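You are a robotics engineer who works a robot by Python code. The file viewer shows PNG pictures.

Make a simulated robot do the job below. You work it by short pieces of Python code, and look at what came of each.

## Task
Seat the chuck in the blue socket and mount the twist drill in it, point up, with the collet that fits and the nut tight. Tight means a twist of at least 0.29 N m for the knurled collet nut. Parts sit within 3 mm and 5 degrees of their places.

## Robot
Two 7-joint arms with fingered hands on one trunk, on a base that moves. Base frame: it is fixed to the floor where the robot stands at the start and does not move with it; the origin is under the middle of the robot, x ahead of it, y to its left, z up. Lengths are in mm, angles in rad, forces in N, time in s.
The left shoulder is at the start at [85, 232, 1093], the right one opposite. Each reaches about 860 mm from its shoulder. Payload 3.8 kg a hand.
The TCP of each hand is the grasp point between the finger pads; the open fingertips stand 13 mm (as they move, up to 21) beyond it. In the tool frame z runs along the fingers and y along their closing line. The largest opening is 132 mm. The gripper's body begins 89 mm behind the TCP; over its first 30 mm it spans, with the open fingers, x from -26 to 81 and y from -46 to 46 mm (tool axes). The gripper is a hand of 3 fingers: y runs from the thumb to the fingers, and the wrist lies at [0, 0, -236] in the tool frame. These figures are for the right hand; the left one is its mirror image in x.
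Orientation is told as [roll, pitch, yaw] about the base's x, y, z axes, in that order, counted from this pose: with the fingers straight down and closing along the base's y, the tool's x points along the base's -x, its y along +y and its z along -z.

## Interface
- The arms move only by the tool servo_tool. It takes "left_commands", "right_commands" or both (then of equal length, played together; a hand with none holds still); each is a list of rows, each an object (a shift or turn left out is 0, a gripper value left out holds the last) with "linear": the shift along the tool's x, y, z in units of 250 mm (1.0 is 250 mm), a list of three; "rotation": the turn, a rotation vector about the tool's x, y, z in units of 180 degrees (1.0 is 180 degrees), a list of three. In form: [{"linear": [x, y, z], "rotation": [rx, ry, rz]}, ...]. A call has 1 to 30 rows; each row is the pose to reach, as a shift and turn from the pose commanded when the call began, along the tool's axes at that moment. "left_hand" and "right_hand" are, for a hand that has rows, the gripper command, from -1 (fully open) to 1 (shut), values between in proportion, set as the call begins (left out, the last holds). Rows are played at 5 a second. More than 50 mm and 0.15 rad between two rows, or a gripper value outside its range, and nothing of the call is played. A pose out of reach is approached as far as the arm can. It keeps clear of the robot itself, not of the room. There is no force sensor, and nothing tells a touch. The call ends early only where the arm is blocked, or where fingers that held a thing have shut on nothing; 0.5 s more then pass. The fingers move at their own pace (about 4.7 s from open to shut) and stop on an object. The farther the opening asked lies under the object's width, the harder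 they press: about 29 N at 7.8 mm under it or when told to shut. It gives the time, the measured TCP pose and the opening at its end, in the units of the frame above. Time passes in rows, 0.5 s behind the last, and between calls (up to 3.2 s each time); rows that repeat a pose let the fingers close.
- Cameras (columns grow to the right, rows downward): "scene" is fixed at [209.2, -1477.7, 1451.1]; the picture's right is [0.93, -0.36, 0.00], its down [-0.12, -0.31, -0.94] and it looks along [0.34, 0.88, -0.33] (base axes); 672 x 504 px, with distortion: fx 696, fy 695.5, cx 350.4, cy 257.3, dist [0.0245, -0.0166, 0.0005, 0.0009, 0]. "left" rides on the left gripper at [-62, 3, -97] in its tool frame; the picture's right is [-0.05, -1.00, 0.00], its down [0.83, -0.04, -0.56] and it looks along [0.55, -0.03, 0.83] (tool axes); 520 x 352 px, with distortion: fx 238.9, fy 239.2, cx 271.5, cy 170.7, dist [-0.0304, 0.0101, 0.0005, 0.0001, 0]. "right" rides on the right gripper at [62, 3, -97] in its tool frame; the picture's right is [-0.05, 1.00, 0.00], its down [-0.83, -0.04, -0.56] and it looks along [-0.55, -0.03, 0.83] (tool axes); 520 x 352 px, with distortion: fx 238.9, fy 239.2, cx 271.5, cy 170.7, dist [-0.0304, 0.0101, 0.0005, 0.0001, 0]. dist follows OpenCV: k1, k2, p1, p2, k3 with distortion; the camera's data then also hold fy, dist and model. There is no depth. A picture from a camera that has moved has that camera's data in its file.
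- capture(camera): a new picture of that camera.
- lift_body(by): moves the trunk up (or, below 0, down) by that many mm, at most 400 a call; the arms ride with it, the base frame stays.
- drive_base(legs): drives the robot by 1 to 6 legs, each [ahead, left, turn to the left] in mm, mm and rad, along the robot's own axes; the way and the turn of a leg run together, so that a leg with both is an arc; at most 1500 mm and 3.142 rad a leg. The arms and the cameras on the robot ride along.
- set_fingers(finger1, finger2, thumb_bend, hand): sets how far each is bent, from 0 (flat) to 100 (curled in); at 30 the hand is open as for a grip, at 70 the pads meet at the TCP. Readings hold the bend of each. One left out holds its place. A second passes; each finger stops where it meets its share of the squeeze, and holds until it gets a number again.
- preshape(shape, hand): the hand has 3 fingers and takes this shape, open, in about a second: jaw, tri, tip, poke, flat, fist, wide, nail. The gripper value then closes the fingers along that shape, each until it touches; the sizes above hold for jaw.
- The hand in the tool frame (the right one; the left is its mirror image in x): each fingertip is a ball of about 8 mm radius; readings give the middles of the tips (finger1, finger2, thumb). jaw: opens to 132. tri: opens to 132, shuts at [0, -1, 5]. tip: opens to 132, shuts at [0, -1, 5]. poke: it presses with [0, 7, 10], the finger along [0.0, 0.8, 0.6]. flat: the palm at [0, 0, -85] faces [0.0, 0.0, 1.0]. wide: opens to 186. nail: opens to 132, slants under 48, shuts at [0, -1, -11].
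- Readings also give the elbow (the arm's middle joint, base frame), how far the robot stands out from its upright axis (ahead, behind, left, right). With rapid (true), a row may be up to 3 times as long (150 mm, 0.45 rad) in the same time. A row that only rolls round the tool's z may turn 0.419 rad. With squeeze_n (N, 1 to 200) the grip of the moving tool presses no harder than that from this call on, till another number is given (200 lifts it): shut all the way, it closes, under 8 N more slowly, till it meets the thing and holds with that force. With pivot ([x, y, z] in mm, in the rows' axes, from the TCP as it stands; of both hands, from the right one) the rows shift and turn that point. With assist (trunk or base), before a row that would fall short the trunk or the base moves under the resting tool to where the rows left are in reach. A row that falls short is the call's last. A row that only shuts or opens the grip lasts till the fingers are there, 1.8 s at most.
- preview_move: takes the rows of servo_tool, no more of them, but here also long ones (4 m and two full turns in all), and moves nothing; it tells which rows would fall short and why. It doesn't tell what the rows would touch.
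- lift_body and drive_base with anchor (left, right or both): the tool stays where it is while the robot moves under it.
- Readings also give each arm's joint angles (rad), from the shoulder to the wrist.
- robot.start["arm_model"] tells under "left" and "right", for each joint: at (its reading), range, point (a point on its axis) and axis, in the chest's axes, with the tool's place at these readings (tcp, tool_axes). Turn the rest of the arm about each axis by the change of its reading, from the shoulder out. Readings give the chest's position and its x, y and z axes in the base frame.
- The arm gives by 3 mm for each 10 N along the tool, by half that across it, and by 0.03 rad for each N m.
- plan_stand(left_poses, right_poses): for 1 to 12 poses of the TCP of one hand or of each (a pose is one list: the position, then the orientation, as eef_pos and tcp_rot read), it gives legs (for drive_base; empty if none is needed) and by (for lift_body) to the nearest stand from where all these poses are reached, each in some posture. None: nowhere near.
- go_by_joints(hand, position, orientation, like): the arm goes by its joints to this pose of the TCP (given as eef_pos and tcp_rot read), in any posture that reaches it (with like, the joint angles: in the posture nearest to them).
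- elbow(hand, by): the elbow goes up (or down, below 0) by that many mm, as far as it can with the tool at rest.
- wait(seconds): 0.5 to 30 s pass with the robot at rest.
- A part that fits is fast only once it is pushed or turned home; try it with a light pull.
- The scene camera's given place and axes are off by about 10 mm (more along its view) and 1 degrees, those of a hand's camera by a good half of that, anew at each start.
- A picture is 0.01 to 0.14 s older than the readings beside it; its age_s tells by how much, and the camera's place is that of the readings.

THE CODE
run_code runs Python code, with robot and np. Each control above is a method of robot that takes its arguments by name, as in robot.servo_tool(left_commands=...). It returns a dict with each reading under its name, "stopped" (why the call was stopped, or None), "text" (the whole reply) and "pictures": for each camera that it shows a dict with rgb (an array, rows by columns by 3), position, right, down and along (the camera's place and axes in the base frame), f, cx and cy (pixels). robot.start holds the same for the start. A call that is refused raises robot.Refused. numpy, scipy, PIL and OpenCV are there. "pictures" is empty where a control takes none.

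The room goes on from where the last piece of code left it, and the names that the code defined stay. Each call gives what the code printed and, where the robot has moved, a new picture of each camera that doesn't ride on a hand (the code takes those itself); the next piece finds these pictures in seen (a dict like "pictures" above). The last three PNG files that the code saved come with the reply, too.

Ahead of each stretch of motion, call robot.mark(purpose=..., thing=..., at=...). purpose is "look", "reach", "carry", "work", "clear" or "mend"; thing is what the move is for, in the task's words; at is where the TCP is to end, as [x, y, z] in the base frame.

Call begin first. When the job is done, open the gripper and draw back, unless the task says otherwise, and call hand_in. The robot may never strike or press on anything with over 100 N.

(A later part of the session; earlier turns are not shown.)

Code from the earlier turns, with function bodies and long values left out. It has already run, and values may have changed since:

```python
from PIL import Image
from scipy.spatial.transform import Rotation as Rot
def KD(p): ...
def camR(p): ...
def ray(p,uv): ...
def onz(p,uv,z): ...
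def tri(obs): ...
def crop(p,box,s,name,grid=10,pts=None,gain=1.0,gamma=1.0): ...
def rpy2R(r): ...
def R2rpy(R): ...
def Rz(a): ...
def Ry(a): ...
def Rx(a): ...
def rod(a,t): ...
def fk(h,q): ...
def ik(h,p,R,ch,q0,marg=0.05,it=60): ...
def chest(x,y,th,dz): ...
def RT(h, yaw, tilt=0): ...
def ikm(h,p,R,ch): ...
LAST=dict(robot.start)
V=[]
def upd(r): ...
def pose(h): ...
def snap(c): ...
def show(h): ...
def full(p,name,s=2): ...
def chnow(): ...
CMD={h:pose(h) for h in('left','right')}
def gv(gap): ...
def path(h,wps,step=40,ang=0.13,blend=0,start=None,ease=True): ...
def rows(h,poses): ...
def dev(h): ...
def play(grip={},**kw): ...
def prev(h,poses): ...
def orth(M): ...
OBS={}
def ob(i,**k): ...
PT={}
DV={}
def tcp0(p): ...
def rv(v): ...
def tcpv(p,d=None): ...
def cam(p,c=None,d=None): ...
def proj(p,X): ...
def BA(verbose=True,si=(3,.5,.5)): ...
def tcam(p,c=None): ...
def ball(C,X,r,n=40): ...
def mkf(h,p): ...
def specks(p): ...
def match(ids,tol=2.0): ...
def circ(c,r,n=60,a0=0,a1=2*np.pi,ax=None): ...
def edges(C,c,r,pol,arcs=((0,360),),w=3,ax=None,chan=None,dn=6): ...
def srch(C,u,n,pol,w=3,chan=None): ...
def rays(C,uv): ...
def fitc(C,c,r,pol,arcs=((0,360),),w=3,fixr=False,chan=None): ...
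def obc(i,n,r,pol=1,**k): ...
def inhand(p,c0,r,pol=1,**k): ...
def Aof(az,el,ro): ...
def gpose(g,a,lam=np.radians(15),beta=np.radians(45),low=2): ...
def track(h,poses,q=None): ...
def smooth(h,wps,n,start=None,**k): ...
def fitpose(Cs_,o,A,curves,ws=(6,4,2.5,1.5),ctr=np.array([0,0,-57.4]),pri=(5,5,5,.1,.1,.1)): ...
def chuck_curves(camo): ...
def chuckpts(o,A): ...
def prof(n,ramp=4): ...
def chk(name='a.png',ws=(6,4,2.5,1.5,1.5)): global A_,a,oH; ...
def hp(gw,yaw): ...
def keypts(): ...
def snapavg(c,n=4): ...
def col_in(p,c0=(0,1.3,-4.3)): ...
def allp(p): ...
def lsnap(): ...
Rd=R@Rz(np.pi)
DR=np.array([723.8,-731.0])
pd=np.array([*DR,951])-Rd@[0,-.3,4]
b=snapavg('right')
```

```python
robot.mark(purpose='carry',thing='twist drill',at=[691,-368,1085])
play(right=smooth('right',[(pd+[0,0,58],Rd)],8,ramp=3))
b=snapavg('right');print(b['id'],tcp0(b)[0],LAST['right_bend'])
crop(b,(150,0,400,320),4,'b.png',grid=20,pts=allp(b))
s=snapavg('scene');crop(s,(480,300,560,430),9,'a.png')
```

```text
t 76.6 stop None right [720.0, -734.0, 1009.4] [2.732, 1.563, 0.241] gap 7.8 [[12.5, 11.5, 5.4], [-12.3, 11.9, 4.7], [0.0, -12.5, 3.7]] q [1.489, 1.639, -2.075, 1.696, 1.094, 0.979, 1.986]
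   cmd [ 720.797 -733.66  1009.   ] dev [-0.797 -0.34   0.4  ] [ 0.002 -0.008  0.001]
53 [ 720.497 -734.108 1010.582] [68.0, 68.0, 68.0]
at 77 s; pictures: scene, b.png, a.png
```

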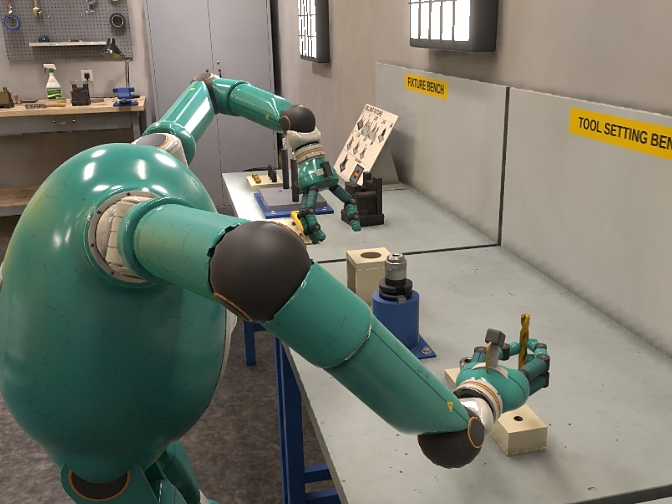

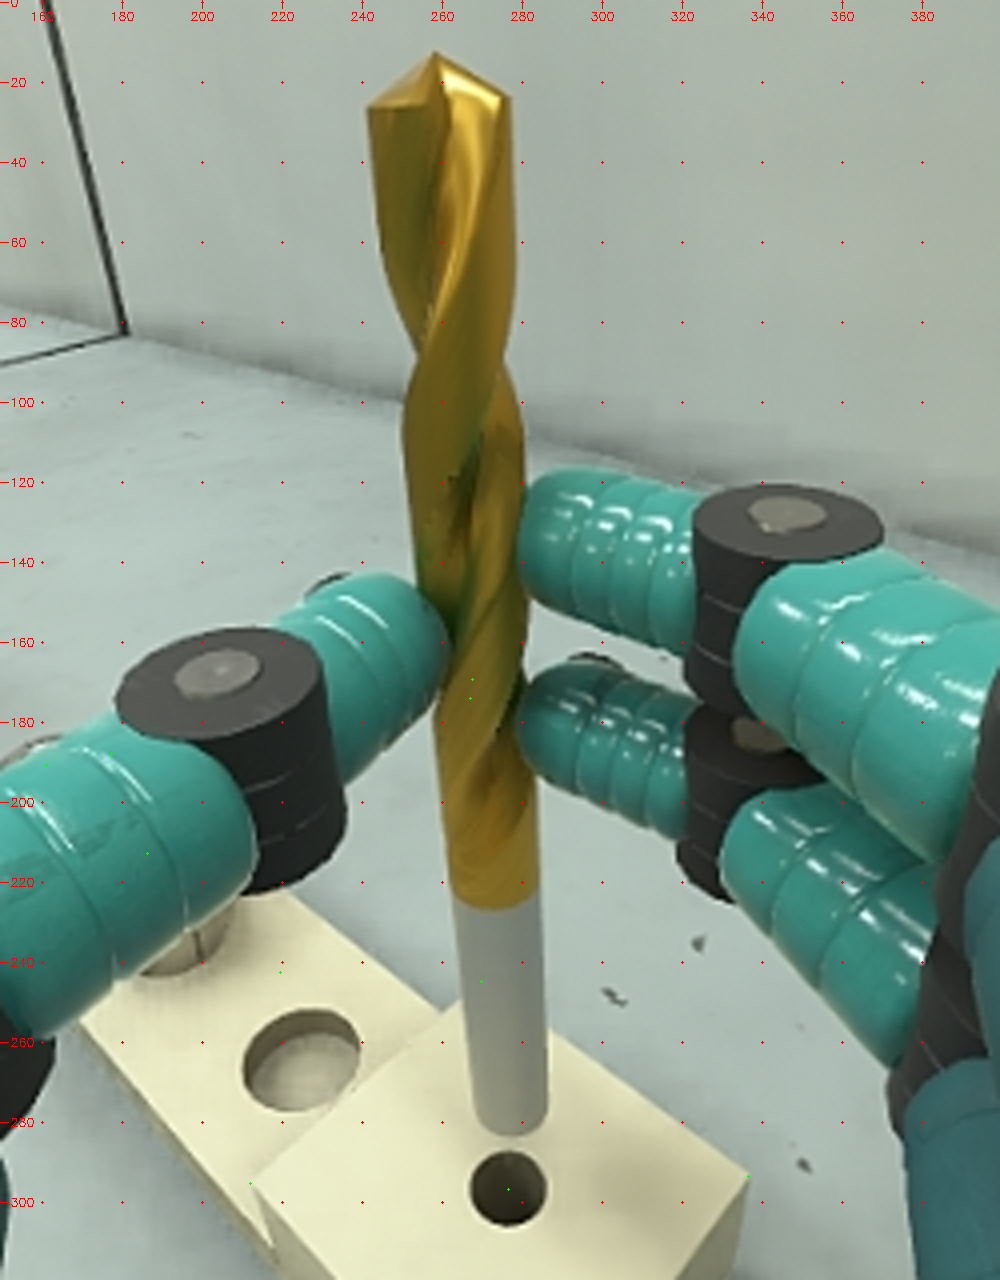

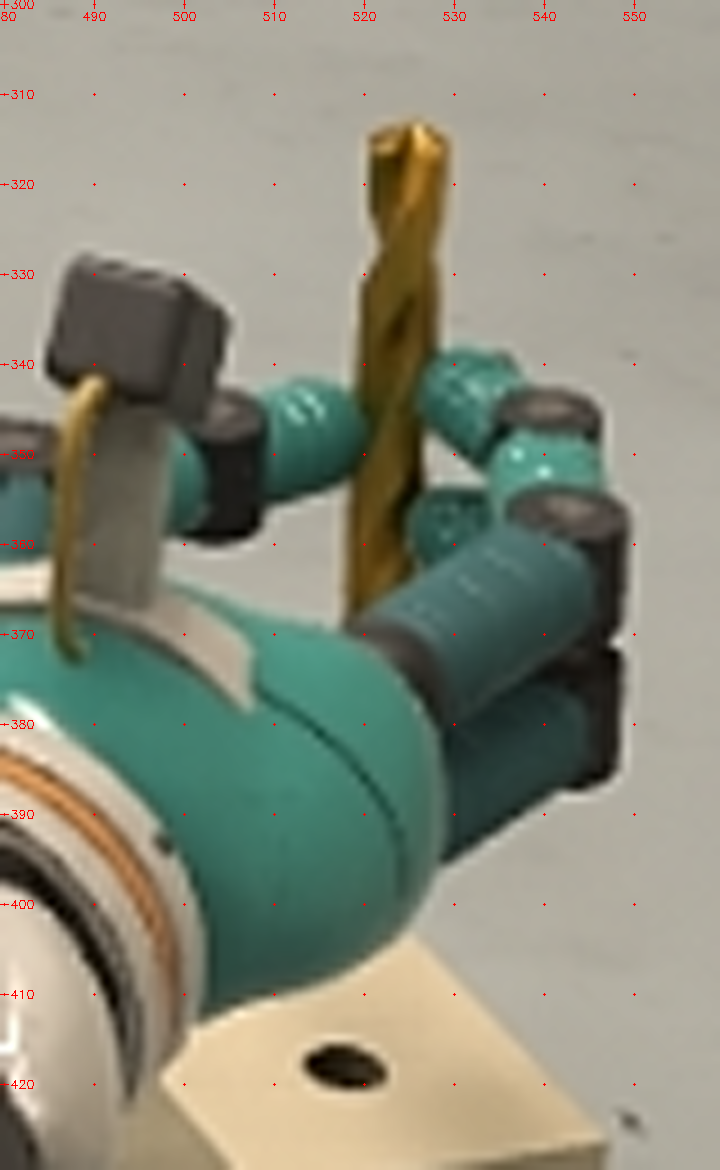

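```python
ob(52,blkB=(193.7,238),blkC=(346.7,237.7));ob(53,blkB=(212.2,295.5),blkC=(336.7,293.3));obc(53,'drillb',6.6,w=2)
BA(False);match([52,53]);BA(False);print(DV[52],DV[53],tcpv(V[52])[0],tcpv(V[53])[0],[sum(k[0]==i for k in OBS) for i in(52,53)])
def edge1(p,uv,n,pol=0,w=2.5,chan=None):
    n=np.array(n,float);t=np.array([n[1],-n[0]]);return srch(p,np.array(uv,float)+np.outer([-1,0,1],t),np.tile(n,(3,1)),pol,w,chan).mean(0)
gb=[1,0,-1]
e51=edge1(V[51],(272.8,204),(0,1),-1,chan=gb);e52=edge1(V[52],(272.8,226),(0,1),-1,chan=gb);e53=edge1(V[53],(273.3,226.6),(0,1),-1,chan=gb);e50=edge1(V[50],(265.5,72),(0,1),1,chan=gb)
print(e50,e51,e52,e53)
X,e=tri([(cam(V[50]),e50),(cam(V[51]),e51)]);print('band front',X,e,X+6*Rd[:,2])
t52,R52=tcpv(V[52])
bandH=R52.T@(onz(cam(V[52]),e52,X[2])-t52)+[0,0,6];print('band in hand',bandH,'apex',R52.T@(PT['apex']-t52),'hole',R52.T@(PT['drillb']-t52))
def sides(p,v,u0,u1):
    a_=np.mean([edge1(p,(u0,v+k),(1,0),-1,chan=[0,0,1]) for k in(-2,0,2)],0);b_=np.mean([edge1(p,(u1,v+k),(1,0),1,chan=[0,0,1]) for k in(-2,0,2)],0)
    C=tcam(p);d=rays(C,[a_,b_]);m=d.sum(0);m/=np.linalg.norm(m);ang=np.arccos(d[0]@d[1]);return (a_+b_)/2,C['position']+m*6/np.sin(ang/2)
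for v,u0,u1 in[(32,242,277.5),(112,250,280.5),(212,261,284),(235,263.5,284.5),(268,267,286.3)]:print(sides(V[53],v,u0,u1))
for v,u0,u1 in[(46,248,276),(108,254,278.5),(195,262,281.8)]:
    t,R=tcpv(V[51]);print(t+R@sides(V[51],v,u0,u1)[1])
ee=edge1(V[53],(277.3,283.3),(0,1),1);print(ee)
crop(V[53],(255,255,300,315),16,'a.png',grid=5)
```

```text
53 drillb [ 724.18 -730.88  899.98] r 6.69 e 0.06 60
scene [-11.4   5.2  -2.5 -11.1  16.2 -11.   -0.1   0.    0. ] sd [2.  2.5 1.7 1.1 1.2 0.9 2.5 0.5 0.5]
left [-2.   6.7 -3.5 -0.4 -1.7  3.8 -1.5 -0.2 -0.4] sd [0.4 0.3 0.5 1.6 1.  0.8 1.4 0.2 0.4]
right [-8.1  1.  11.6 -4.   1.4  0.   1.2 -0.4 -0.3] sd [0.3 0.2 0.4 1.2 0.8 0.8 1.2 0.2 0.3]
bench 860.2692440783402
scene [-10.9   5.3  -2.8 -11.2  16.6 -11.   -0.2   0.    0. ] sd [1.9 2.5 1.7 1.  1.2 0.9 2.5 0.5 0.5]
left [-2.1  6.7 -3.6 -0.3 -1.9  3.9 -1.4 -0.2 -0.4] sd [0.4 0.3 0.5 1.6 1.  0.8 1.4 0.2 0.4]
right [-8.2  0.9 11.6 -3.9  0.8  0.   1.1 -0.3 -0.2] sd [0.3 0.2 0.4 1.  0.7 0.8 1.1 0.2 0.3]
bench 860.3073646996744
[ 0.241 -0.035  0.016 -0.176 -0.114 -2.112] [-0.072  0.108 -0.182  0.264 -0.344 -0.093] [ 720.407 -734.373  952.005] [ 720.425 -734.001 1010.4  ] [9, 10]
[265.5  73.2] [272.8   203.633] [272.8 226.4] [273.3   227.067]
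band front [ 719.482 -734.411  916.032] [array([-0.2, -0. ]), array([-0.2, -0. ])] [ 724.259 -730.78   916.032]
band in hand [-35.975   0.272   5.484] apex [54.076 -0.596  4.391] hole [-52.056  -0.649   5.236]
(array([259.544,  32.   ]), array([49.28 ,  0.021,  5.998]))
(array([265.428, 112.   ]), array([21.52 ,  0.187,  5.771]))
(array([272.733, 212.   ]), array([-31.68 ,   0.474,   5.391]))
(array([274.483, 235.   ]), array([-48.005,   0.637,   4.457]))
(array([276.778, 268.   ]), array([-77.134,   0.748,   3.798]))
[ 724.594 -730.084 1000.001]
[ 724.104 -730.514  972.662]
[ 725.997 -729.012  915.751]
[277.3   283.633]
at 77 s; pictures: a.png
```

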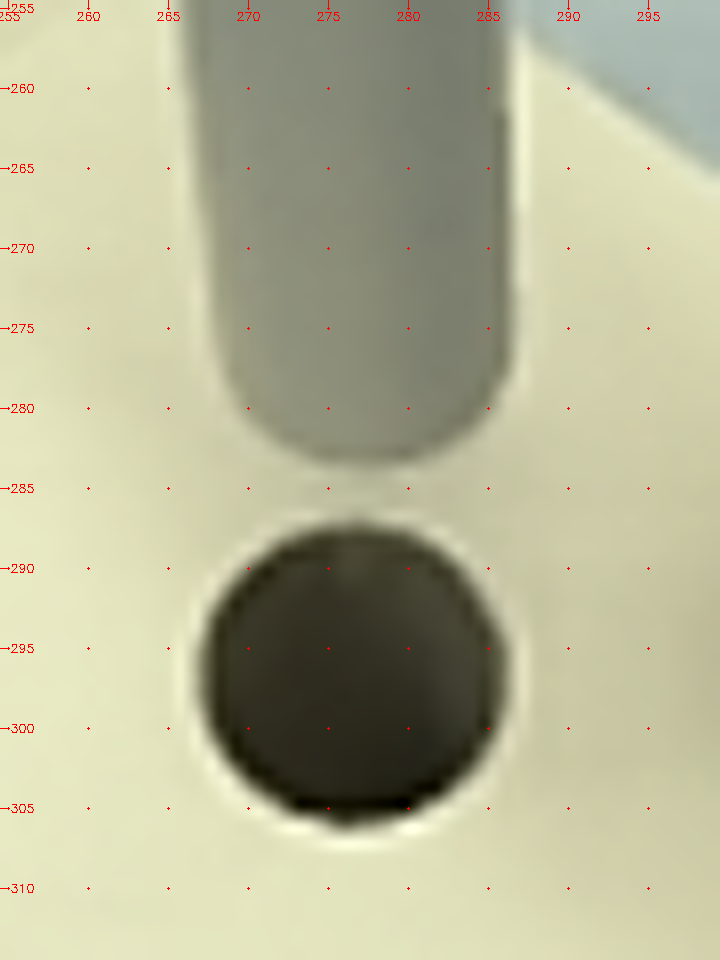

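```python
o_,d_=ray(tcam(V[53]),ee);eH=o_+d_*(-.8-o_[2])/d_[2]+[0,0,6];print(eH)
CC=np.array([693.6,-364.2,1038.6])
Rd2=Rz(.2)@Rd@Rz(.006);ph=CC+[0,0,7]-Rd2@eH
ps=smooth('right',[(pd+[-3,30,100],Rd),([700,-470,ph[2]+8],Rd2),(ph+[0,0,8],Rd2),(ph,Rd2)],22,ramp=4,blend=7,ang=.01)
if prev('right',ps).startswith('every'):
    play(right=ps)
    b=snapavg('right');t,R=tcp0(b);print(b['id'],t+R@eH,R@[1,-.006,0])
    crop(b,(190,0,370,352),4,'b.png',grid=20,pts=np.vstack([allp(b),proj(cam(b),circ(CC,13.93))]))
    l=lsnap();crop(l,(220,200,300,352),7,'a.png',pts=np.vstack([proj(cam(l),circ(CC,13.93)),proj(cam(l),circ(t+R@eH,6,12))]))
```

```text
[-86.545   0.626   5.2  ]
every row is in reach
right fingertips at the last pose, as now bent (base frame): [[701.0, -372.0, 1144.0], [702.0, -373.0, 1120.0], [683.0, -358.0, 1132.0]]
t 81.5 stop None right [689.7, -367.9, 1131.5] [-2.291, 1.567, 1.695] gap 7.8 [[12.5, 11.5, 5.4], [-12.3, 11.4, 4.6], [0.0, -12.5, 3.7]] q [1.95, 1.232, -1.953, 2.398, 2.365, 0.742, 0.857]
   cmd [ 690.088 -368.036 1132.148] dev [-0.388  0.136 -0.648] [-0.    -0.004 -0.006]
55 [ 693.673 -365.213 1045.766] [-0.004  0.001  1.   ]
at 81 s; pictures: scene, b.png, a.png
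```

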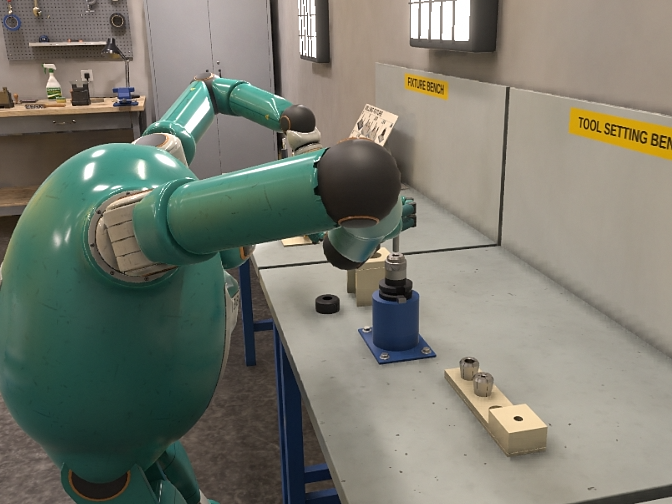

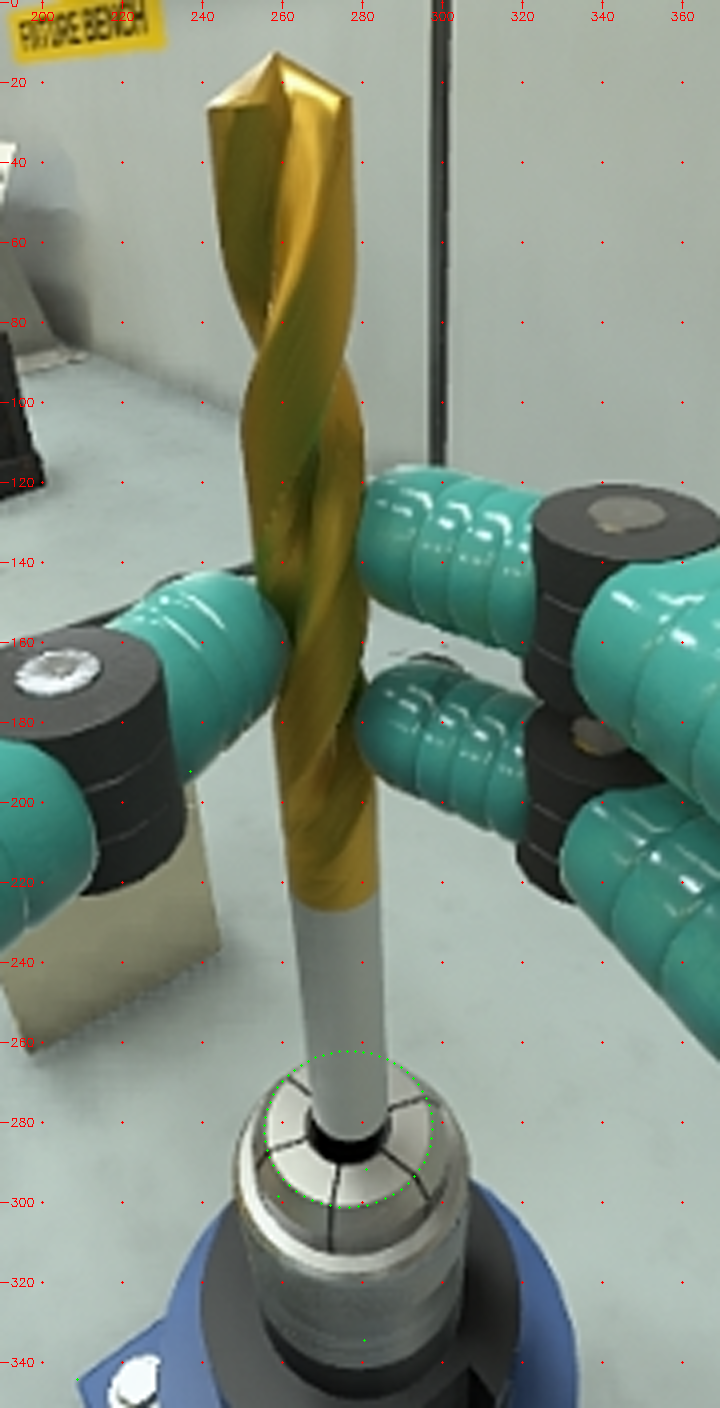

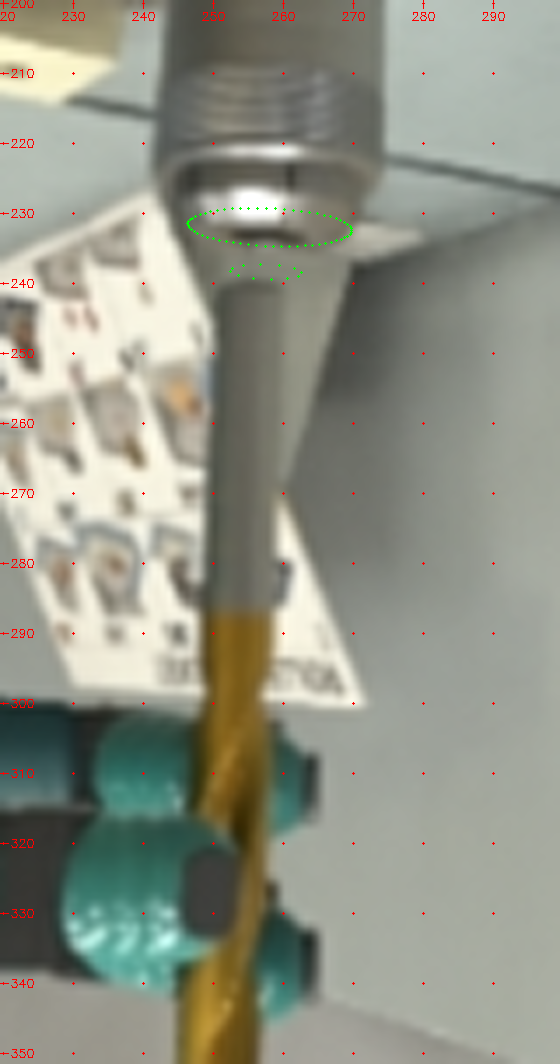

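```python
s=snapavg('scene',6)
crop(l,(235,212,280,300),12,'a.png',grid=5,gamma=.8)
crop(s,(378,225,413,272),22,'c.png',grid=5)
crop(b,(245,250,310,320),14,'b.png',grid=5)
```

```text
at 81 s; pictures: a.png, c.png, b.png
```

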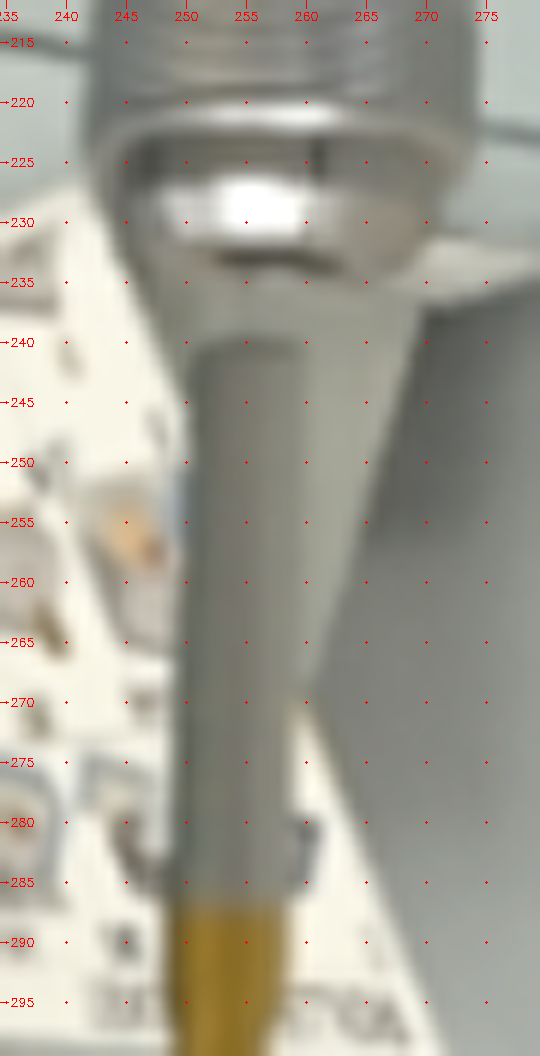

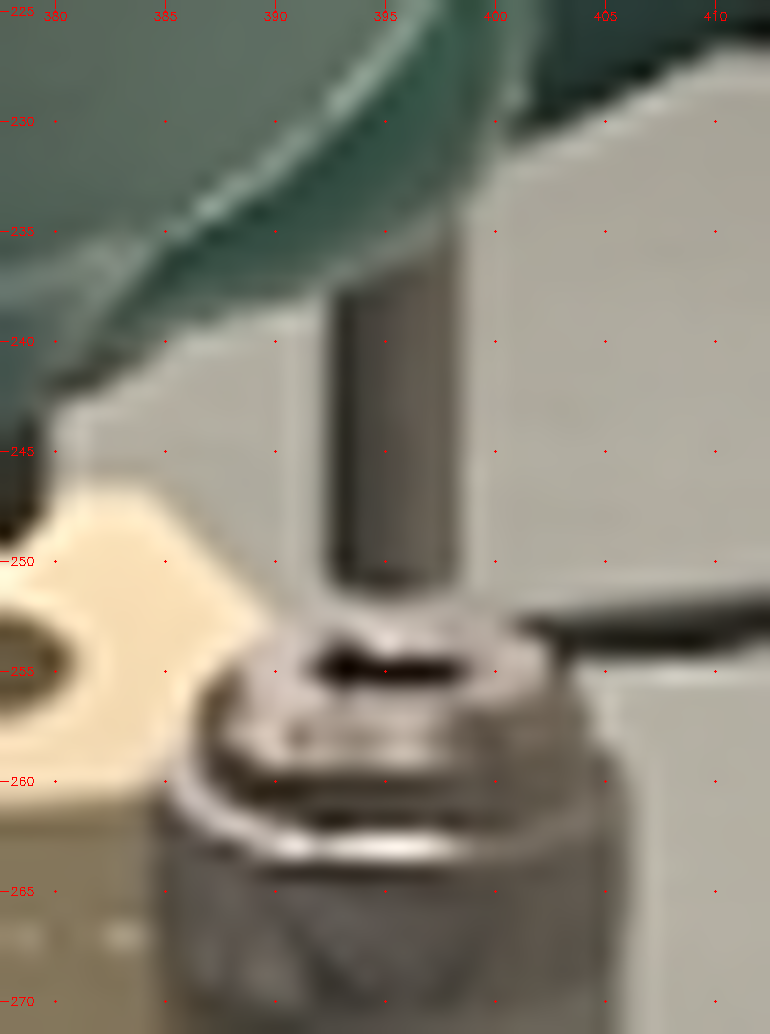

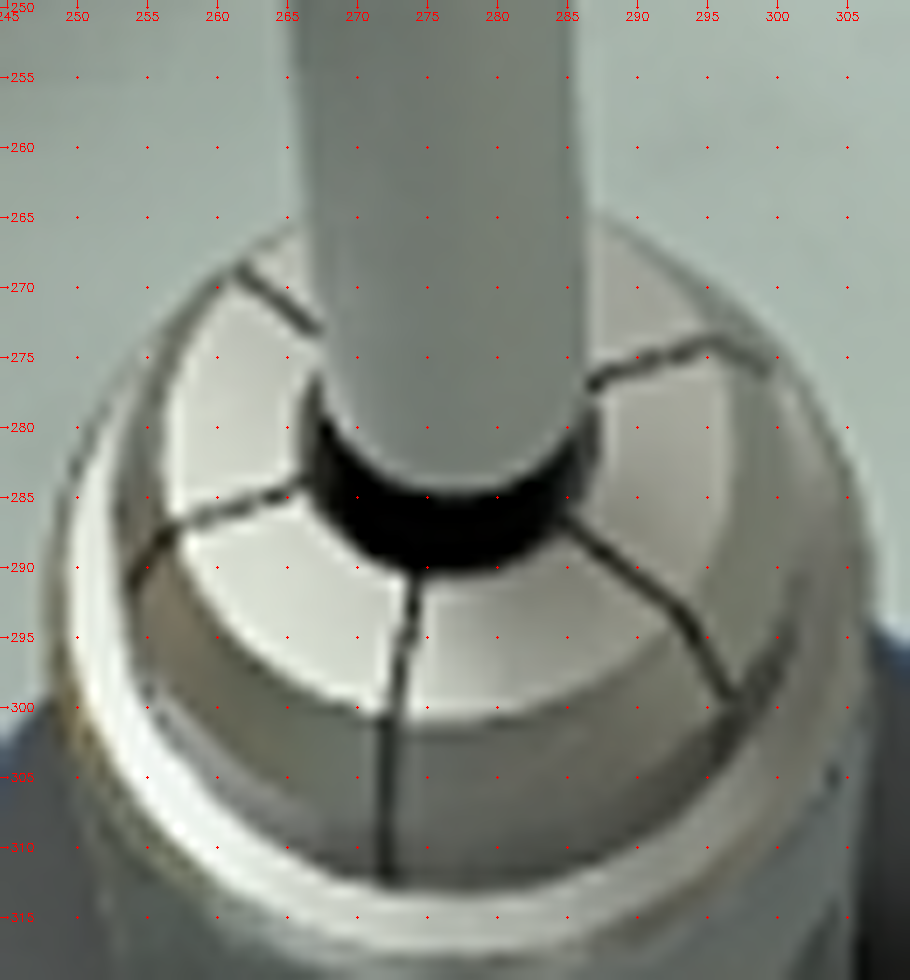

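```python
Cb,Cl,Cs=cam(b),cam(l),cam(s)
c,r,e,E=fitc(Cb,CC,13.93,0,arcs=((100,350),),w=2);ub=proj(Cb,c)[0];print(c,r,ub)
ze=1047.5;c,r,e,E=fitc(Cb,onz(Cb,(277,275.6),ze),6,0,arcs=((150,310),),w=2);ue=proj(Cb,c)[0];print(c,r,ue)
B0,e=tri([(Cb,ub),(Cl,(257.5,232.3)),(Cs,(395.2,254.5))]);print('bore',B0,e)
offs=[proj(C,B0)[0]-u for C,u in((Cb,ub),(Cl,(257.5,232.3)),(Cs,(395.2,254.5)))]
E0,e=tri([(Cb,ue+offs[0]),(Cl,(255.3,240.5)+offs[1]),(Cs,(395.35,250.4)+offs[2])]);print('end',E0,e,E0-B0,Rd2.T@(E0-B0))
eb=edge1(b,(273.3,227),(0,1),-1,chan=gb);print(eb,edge1(b,(277.3,284),(0,1),-1))
G0,e=tri([(Cb,eb+offs[0]),(Cl,(253.45,287)+offs[1]+proj(Cl,B0-6*Rd2[:,2])[0]*[1,0]-proj(Cl,B0)[0]*[1,0])]);G0+=6*Rd2[:,2];print('band',G0,e,Rd2.T@(G0-E0))
t,R=tcpv(b)
for v in(250,262,274,293,345):
    um=np.interp(v,[240,287,345],[255.3,253.5,250.8]);ch_=[0,0,1]
    u0=edge1(l,(um-5,v),(1,0),-1,chan=ch_);u1=edge1(l,(um+5,v),(1,0),1,chan=ch_);o_,d_=ray(Cl,(u0+u1)/2+offs[1]);X=o_+d_*((t+.4*R[:,1]-o_)@R[:,1])/(d_@R[:,1]);print(v,u0,u1,R.T@(X-t))
print(R.T@(E0-t),R.T@(B0-t))
for v,u0,u1 in[(32,242,277.5),(112,250,280.5),(212,261,284),(235,263,284.5),(255,265.5,285.7)]:print(sides(b,v,u0,u1))
```

```text
[ 693.476 -364.36  1038.6  ] 13.540880189791334 [276.462 280.595]
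[ 693.193 -366.125 1047.5  ] 6.752071429010916 [277.416 274.707]
bore [ 693.112 -364.417 1039.447] [array([-0.4, -0.3]), array([0. , 0.4]), array([0. , 0.3])]
end [ 692.22  -366.804 1048.636] [array([-0.1,  0.9]), array([ 0.3, -0.1]), array([-0. , -0.2])] [-0.891 -2.387  9.189] [ 9.194  0.851 -2.381]
[273.3 227.3] [277.3   284.667]
band [ 692.631 -366.367 1098.168] [array([ 0.2, -0.6]), array([-0.2, -0.2])] [49.531 -0.277  0.599]
250 [250.017 250.   ] [259.884 250.   ] [-72.799   0.4     2.929]
262 [249.224 262.   ] [259.624 262.   ] [-59.682   0.4     3.104]
274 [248.698 274.   ] [259.031 274.   ] [-47.098   0.4     3.229]
293 [248.054 293.   ] [258.421 293.   ] [-28.187   0.4     3.726]
345 [244.7 345. ] [256.667 345.   ] [18.086  0.4    3.993]
[-83.672   0.586   3.052] [-92.867  -0.307   5.411]
(array([259.644,  32.   ]), array([49.264,  0.041,  6.281]))
(array([265.278, 112.   ]), array([21.606,  0.138,  5.539]))
(array([272.483, 212.   ]), array([-31.144,   0.369,   4.829]))
(array([274.2, 235. ]), array([-48.466,   0.465,   4.871]))
(array([275.544, 255.   ]), array([-66.106,   0.468,   5.031]))
at 81 s; pictures: none, as the robot has not moved
```

```python
eH=np.array([-83.7,.6,3.05]);p,R=CMD['right'];ew=p+R@eH
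R2=rod(R[:,1],.011)@R;print((R2@[1,-.0056,.012]))
ew2=ew+(B0-E0)+[0,0,2]
play(right=smooth('right',[(ew2-R2@eH,R2)],3,ramp=2))
b=snapavg('right');l=lsnap();s=snapavg('scene',6);print(b['id'])
crop(l,(235,212,280,300),12,'a.png',grid=5,gamma=.8)
crop(s,(378,225,413,272),22,'c.png',grid=5)
crop(b,(245,250,310,320),14,'b.png',grid=5)
```

```text
[0.001 0.    1.   ]
t 82.3 stop None right [689.6, -367.4, 1125.1] [-2.641, 1.56, 1.346] gap 7.9 [[12.5, 11.5, 5.4], [-11.4, 11.8, 4.3], [0.0, -12.5, 3.7]] q [1.922, 1.213, -1.951, 2.391, 2.346, 0.764, 0.855]
   cmd [ 690.372 -366.341 1124.92 ] dev [-0.772 -1.059  0.18 ] [-0.002  0.    -0.005]
58
at 82 s; pictures: scene, a.png, c.png, b.png
```

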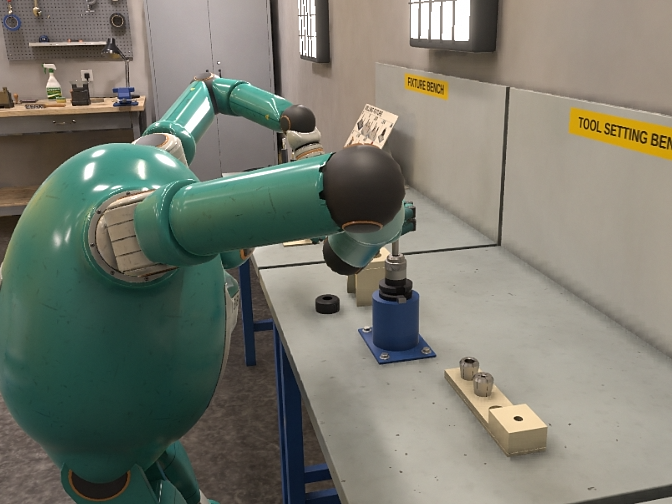

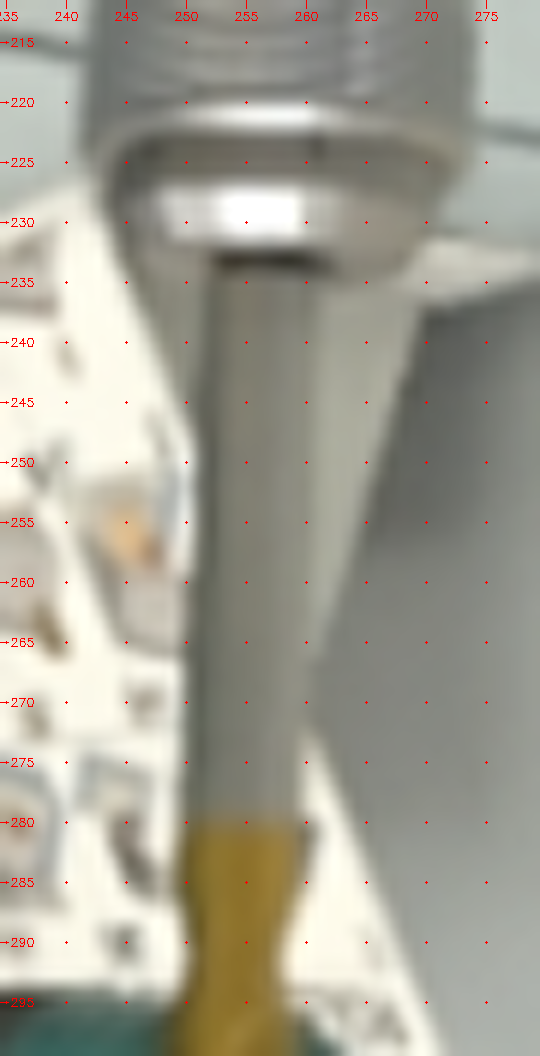

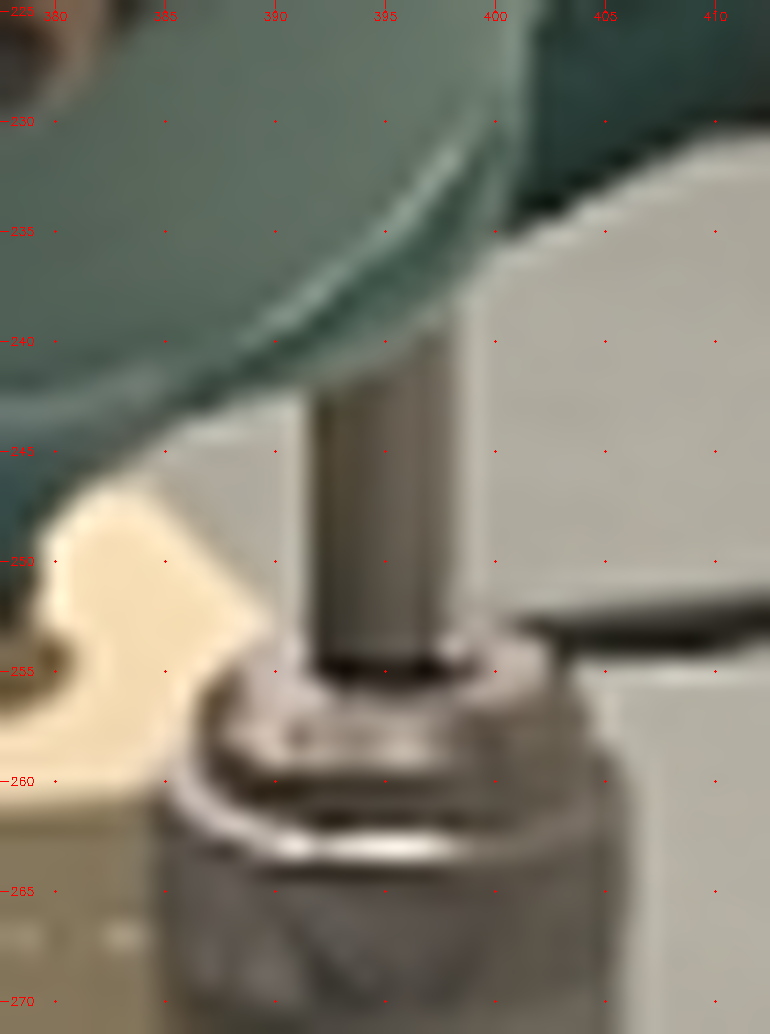

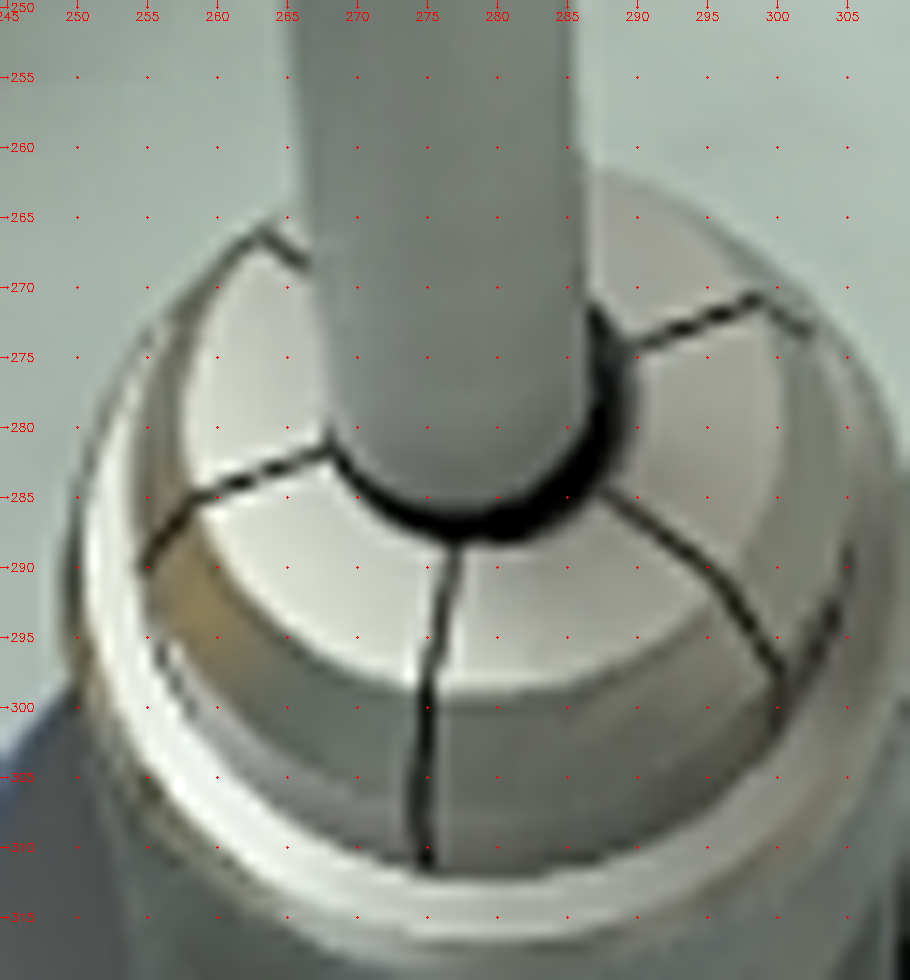

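```python
def dmeas(p):
    print(p['id'],'band',edge1(p,(273.3,227),(0,1),-1,chan=gb),'lip',edge1(p,(250,19.5),(0,1),1,chan=gb),[sides(p,v,u0,u1)[1].round(2) for v,u0,u1 in[(32,242,277.5),(112,250,280.5),(212,261,284)]])
for i in(52,53,55,58):dmeas(V[i])
print(edge1(b,(277,286),(0,1),-1))
Cb=cam(b)
c,r,e,E=fitc(Cb,B0,13.6,0,arcs=((100,350),),w=3);ub=proj(Cb,c)[0];print(c,r,ub)
ims=[]
for i in(53,55,58):
    crop(V[i],(258,215,296,300),10,'a.png',grid=5);ims.append(np.array(Image.open('a.png')))
Image.fromarray(np.hstack(ims)).save('a.png')
for v in(240,250,262,274):
    um=np.interp(v,[235,280],[256.3,254.5]);print(v,(edge1(l,(um-5,v),(1,0),-1,chan=[0,0,1])+edge1(l,(um+5,v),(1,0),1,chan=[0,0,1]))/2)
print(proj(Cl,[B0+[0,0,z] for z in(0,9,20,33,46)])-offs[1])
```

```text
52 band [273.3   226.367] lip [250.     19.933] [array([49.31,  0.31,  5.12]), array([21.72,  0.34,  5.21]), array([-32.08,   0.22,   5.83])]
53 band [273.3   227.067] lip [250.     19.067] [array([49.28,  0.02,  6.  ]), array([21.52,  0.19,  5.77]), array([-31.68,   0.47,   5.39])]
55 band [273.3 227.3] lip [250.     19.267] [array([49.26,  0.04,  6.28]), array([21.61,  0.14,  5.54]), array([-31.14,   0.37,   4.83])]
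58 band [273.3   227.667] lip [250.     19.433] [array([49.25,  0.05,  6.54]), array([21.43,  0.15,  6.04]), array([-31.14,   0.35,   4.83])]
[277.    285.967]
[ 693.585 -365.55  1039.447] 13.60985453210425 [278.944 277.98 ]
240 [256.183 239.75 ]
250 [255.7 250. ]
262 [255.07 262.  ]
274 [254.507 274.   ]
[[257.5   232.3  ]
 [257.1   240.016]
 [256.596 249.75 ]
 [255.978 261.702]
 [255.335 274.167]]
at 82 s; pictures: a.png
```

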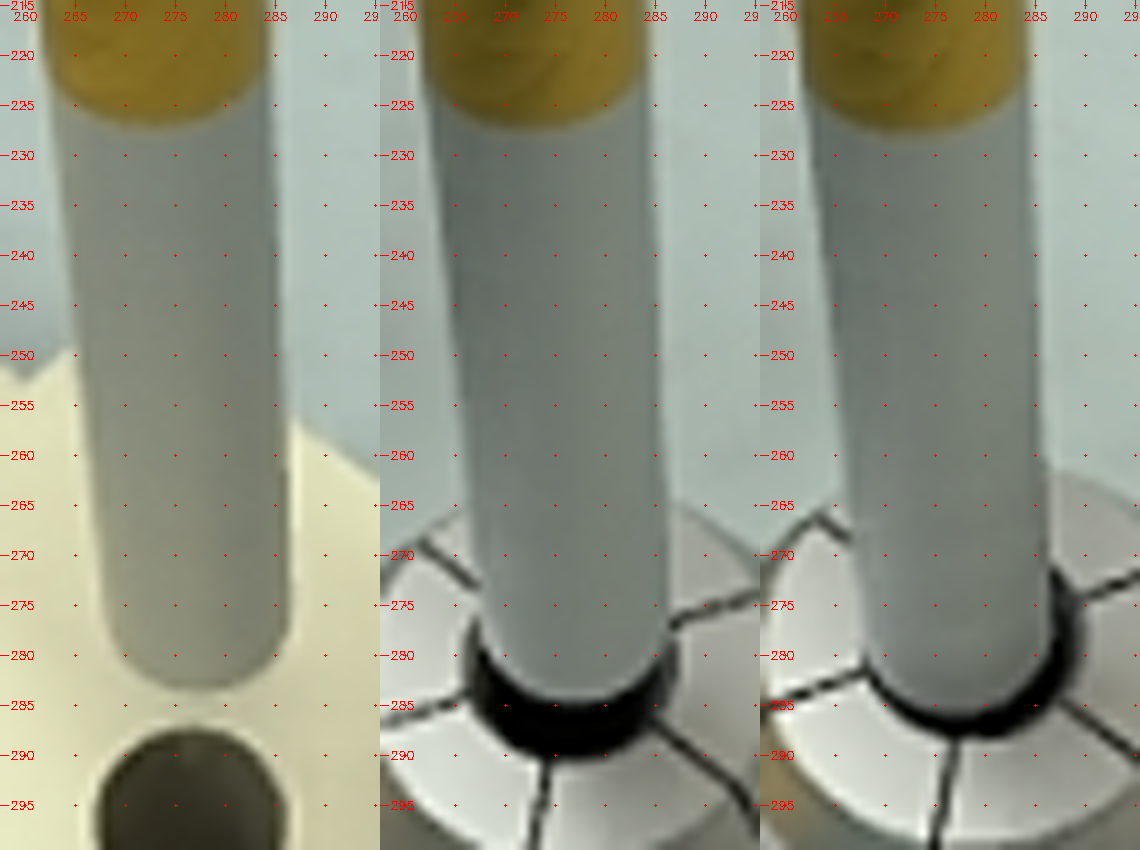

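```python
p,R=CMD['right'];p1=p+R@[0,1.0,.5]
play(right=[(p1,R),(p1+[0,0,-1.5],R),(p1+[0,0,-4],R),(p1+[0,0,-7],R)])
b=snapavg('right');l=lsnap();print(b['id']);dmeas(b)
crop(l,(235,212,280,300),12,'a.png',grid=5,gamma=.8)
crop(b,(235,200,320,320),9,'b.png',grid=5)
```

```text
t 83.4 stop None right [690.7, -367.1, 1117.1] [-2.619, 1.559, 1.368] gap 7.9 [[12.5, 11.5, 5.4], [-11.4, 11.8, 4.3], [0.0, -12.5, 3.7]] q [1.901, 1.204, -1.951, 2.382, 2.327, 0.771, 0.855]
   cmd [ 691.453 -366.625 1117.92 ] dev [-0.753 -0.475 -0.82 ] [-0.001  0.    -0.005]
61
61 band [273.3   227.733] lip [249.   20.5] [array([49.25,  0.01,  6.51]), array([21.62,  0.14,  5.51]), array([-31.31,   0.38,   5.  ])]
at 83 s; pictures: scene, a.png, b.png
```

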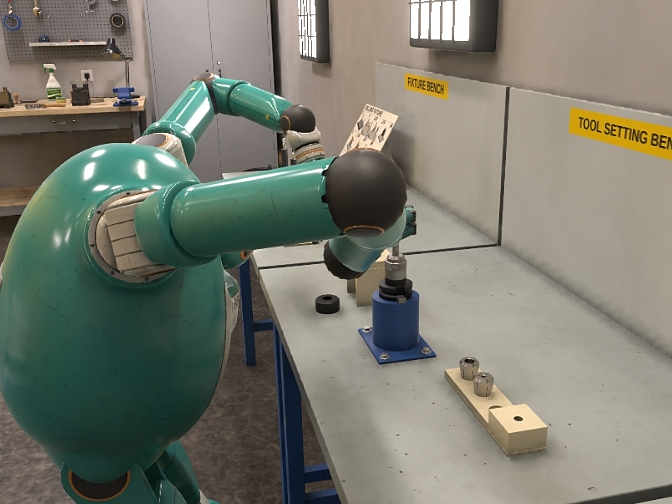

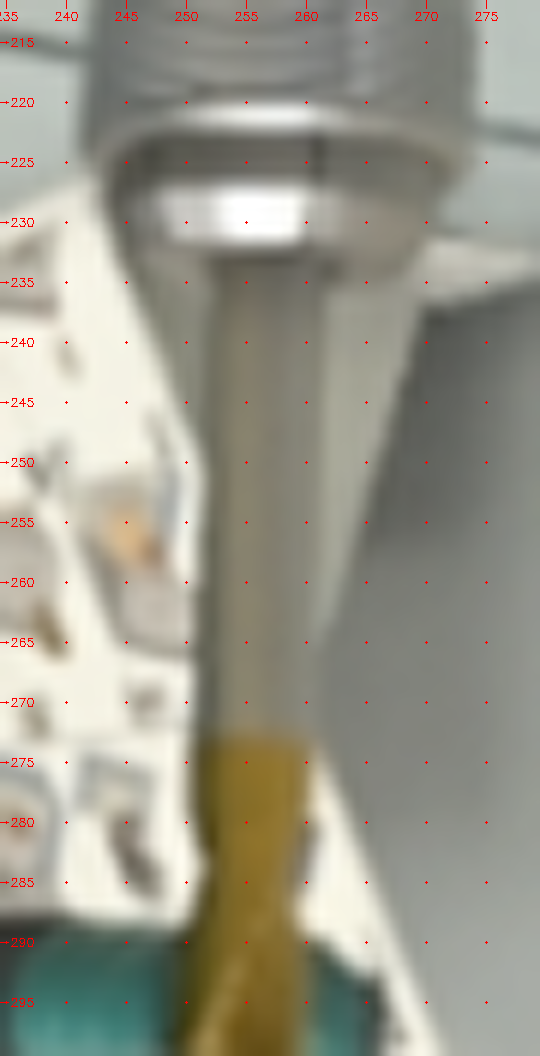

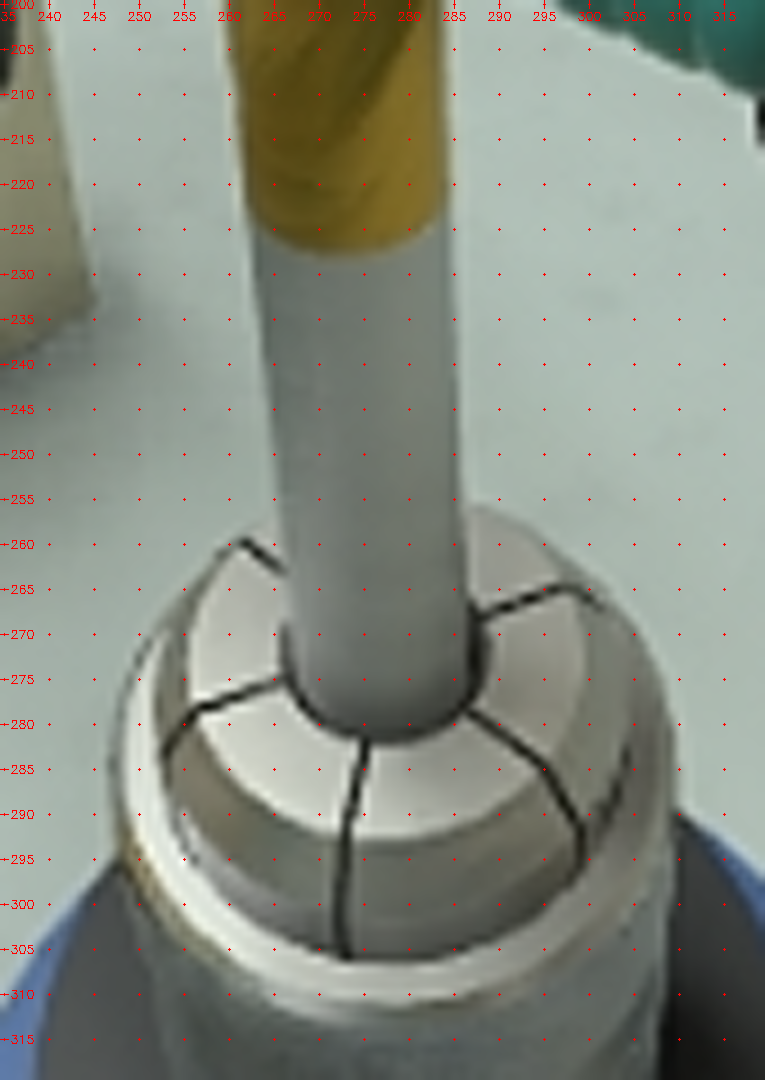

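```python
p,R=CMD['right']
robot.mark(purpose='work',thing='twist drill',at=(p+[0,0,-37]).tolist())
play(right=smooth('right',[(p+R@[0,.2,.1]+[0,0,-37],R)],8,ramp=3))
b=snapavg('right');l=lsnap();print(b['id'],tcp0(b)[0]);dmeas(b)
def bandz(l,v):
    e=edge1(l,(256.8-(v-235)*.04,v),(0,1),1,w=5,chan=gb);o_,d_=ray(cam(l),e);D=np.linalg.norm(B0[:2]-o_[:2])-6;return e[1],o_[2]+d_[2]*D/np.linalg.norm(d_[:2])
print(bandz(V[59],280),bandz(V[62],273),bandz(l,240))
crop(l,(235,212,280,300),12,'a.png',grid=5,gamma=.8)
crop(b,(215,170,340,300),8,'b.png',grid=5)
```

```text
t 85.4 stop None right [691.8, -367.1, 1083.0] [-2.986, 1.553, 1.003] gap 8.3 [[12.5, 11.5, 5.4], [-12.4, 11.1, 3.7], [0.0, -12.5, 3.7]] q [1.791, 1.154, -1.955, 2.342, 2.231, 0.819, 0.848]
   cmd [ 691.669 -366.682 1080.92 ] dev [ 0.131 -0.418  2.08 ] [ 0.003 -0.007 -0.003]
63 [ 691.021 -366.74  1083.996]
63 band [273.3   228.033] lip [250.     21.267] [array([49.2 ,  0.13,  7.34]), array([21.34,  0.21,  6.27]), array([-31.06,   0.28,   4.74])]
(np.float64(279.96666666666664), np.float64(1091.1710562119767)) (np.float64(272.8666666666666), np.float64(1084.1196521894447)) (np.float64(240.33333333333334), np.float64(1049.522526089766))
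at 86 s; pictures: scene, a.png, b.png
```

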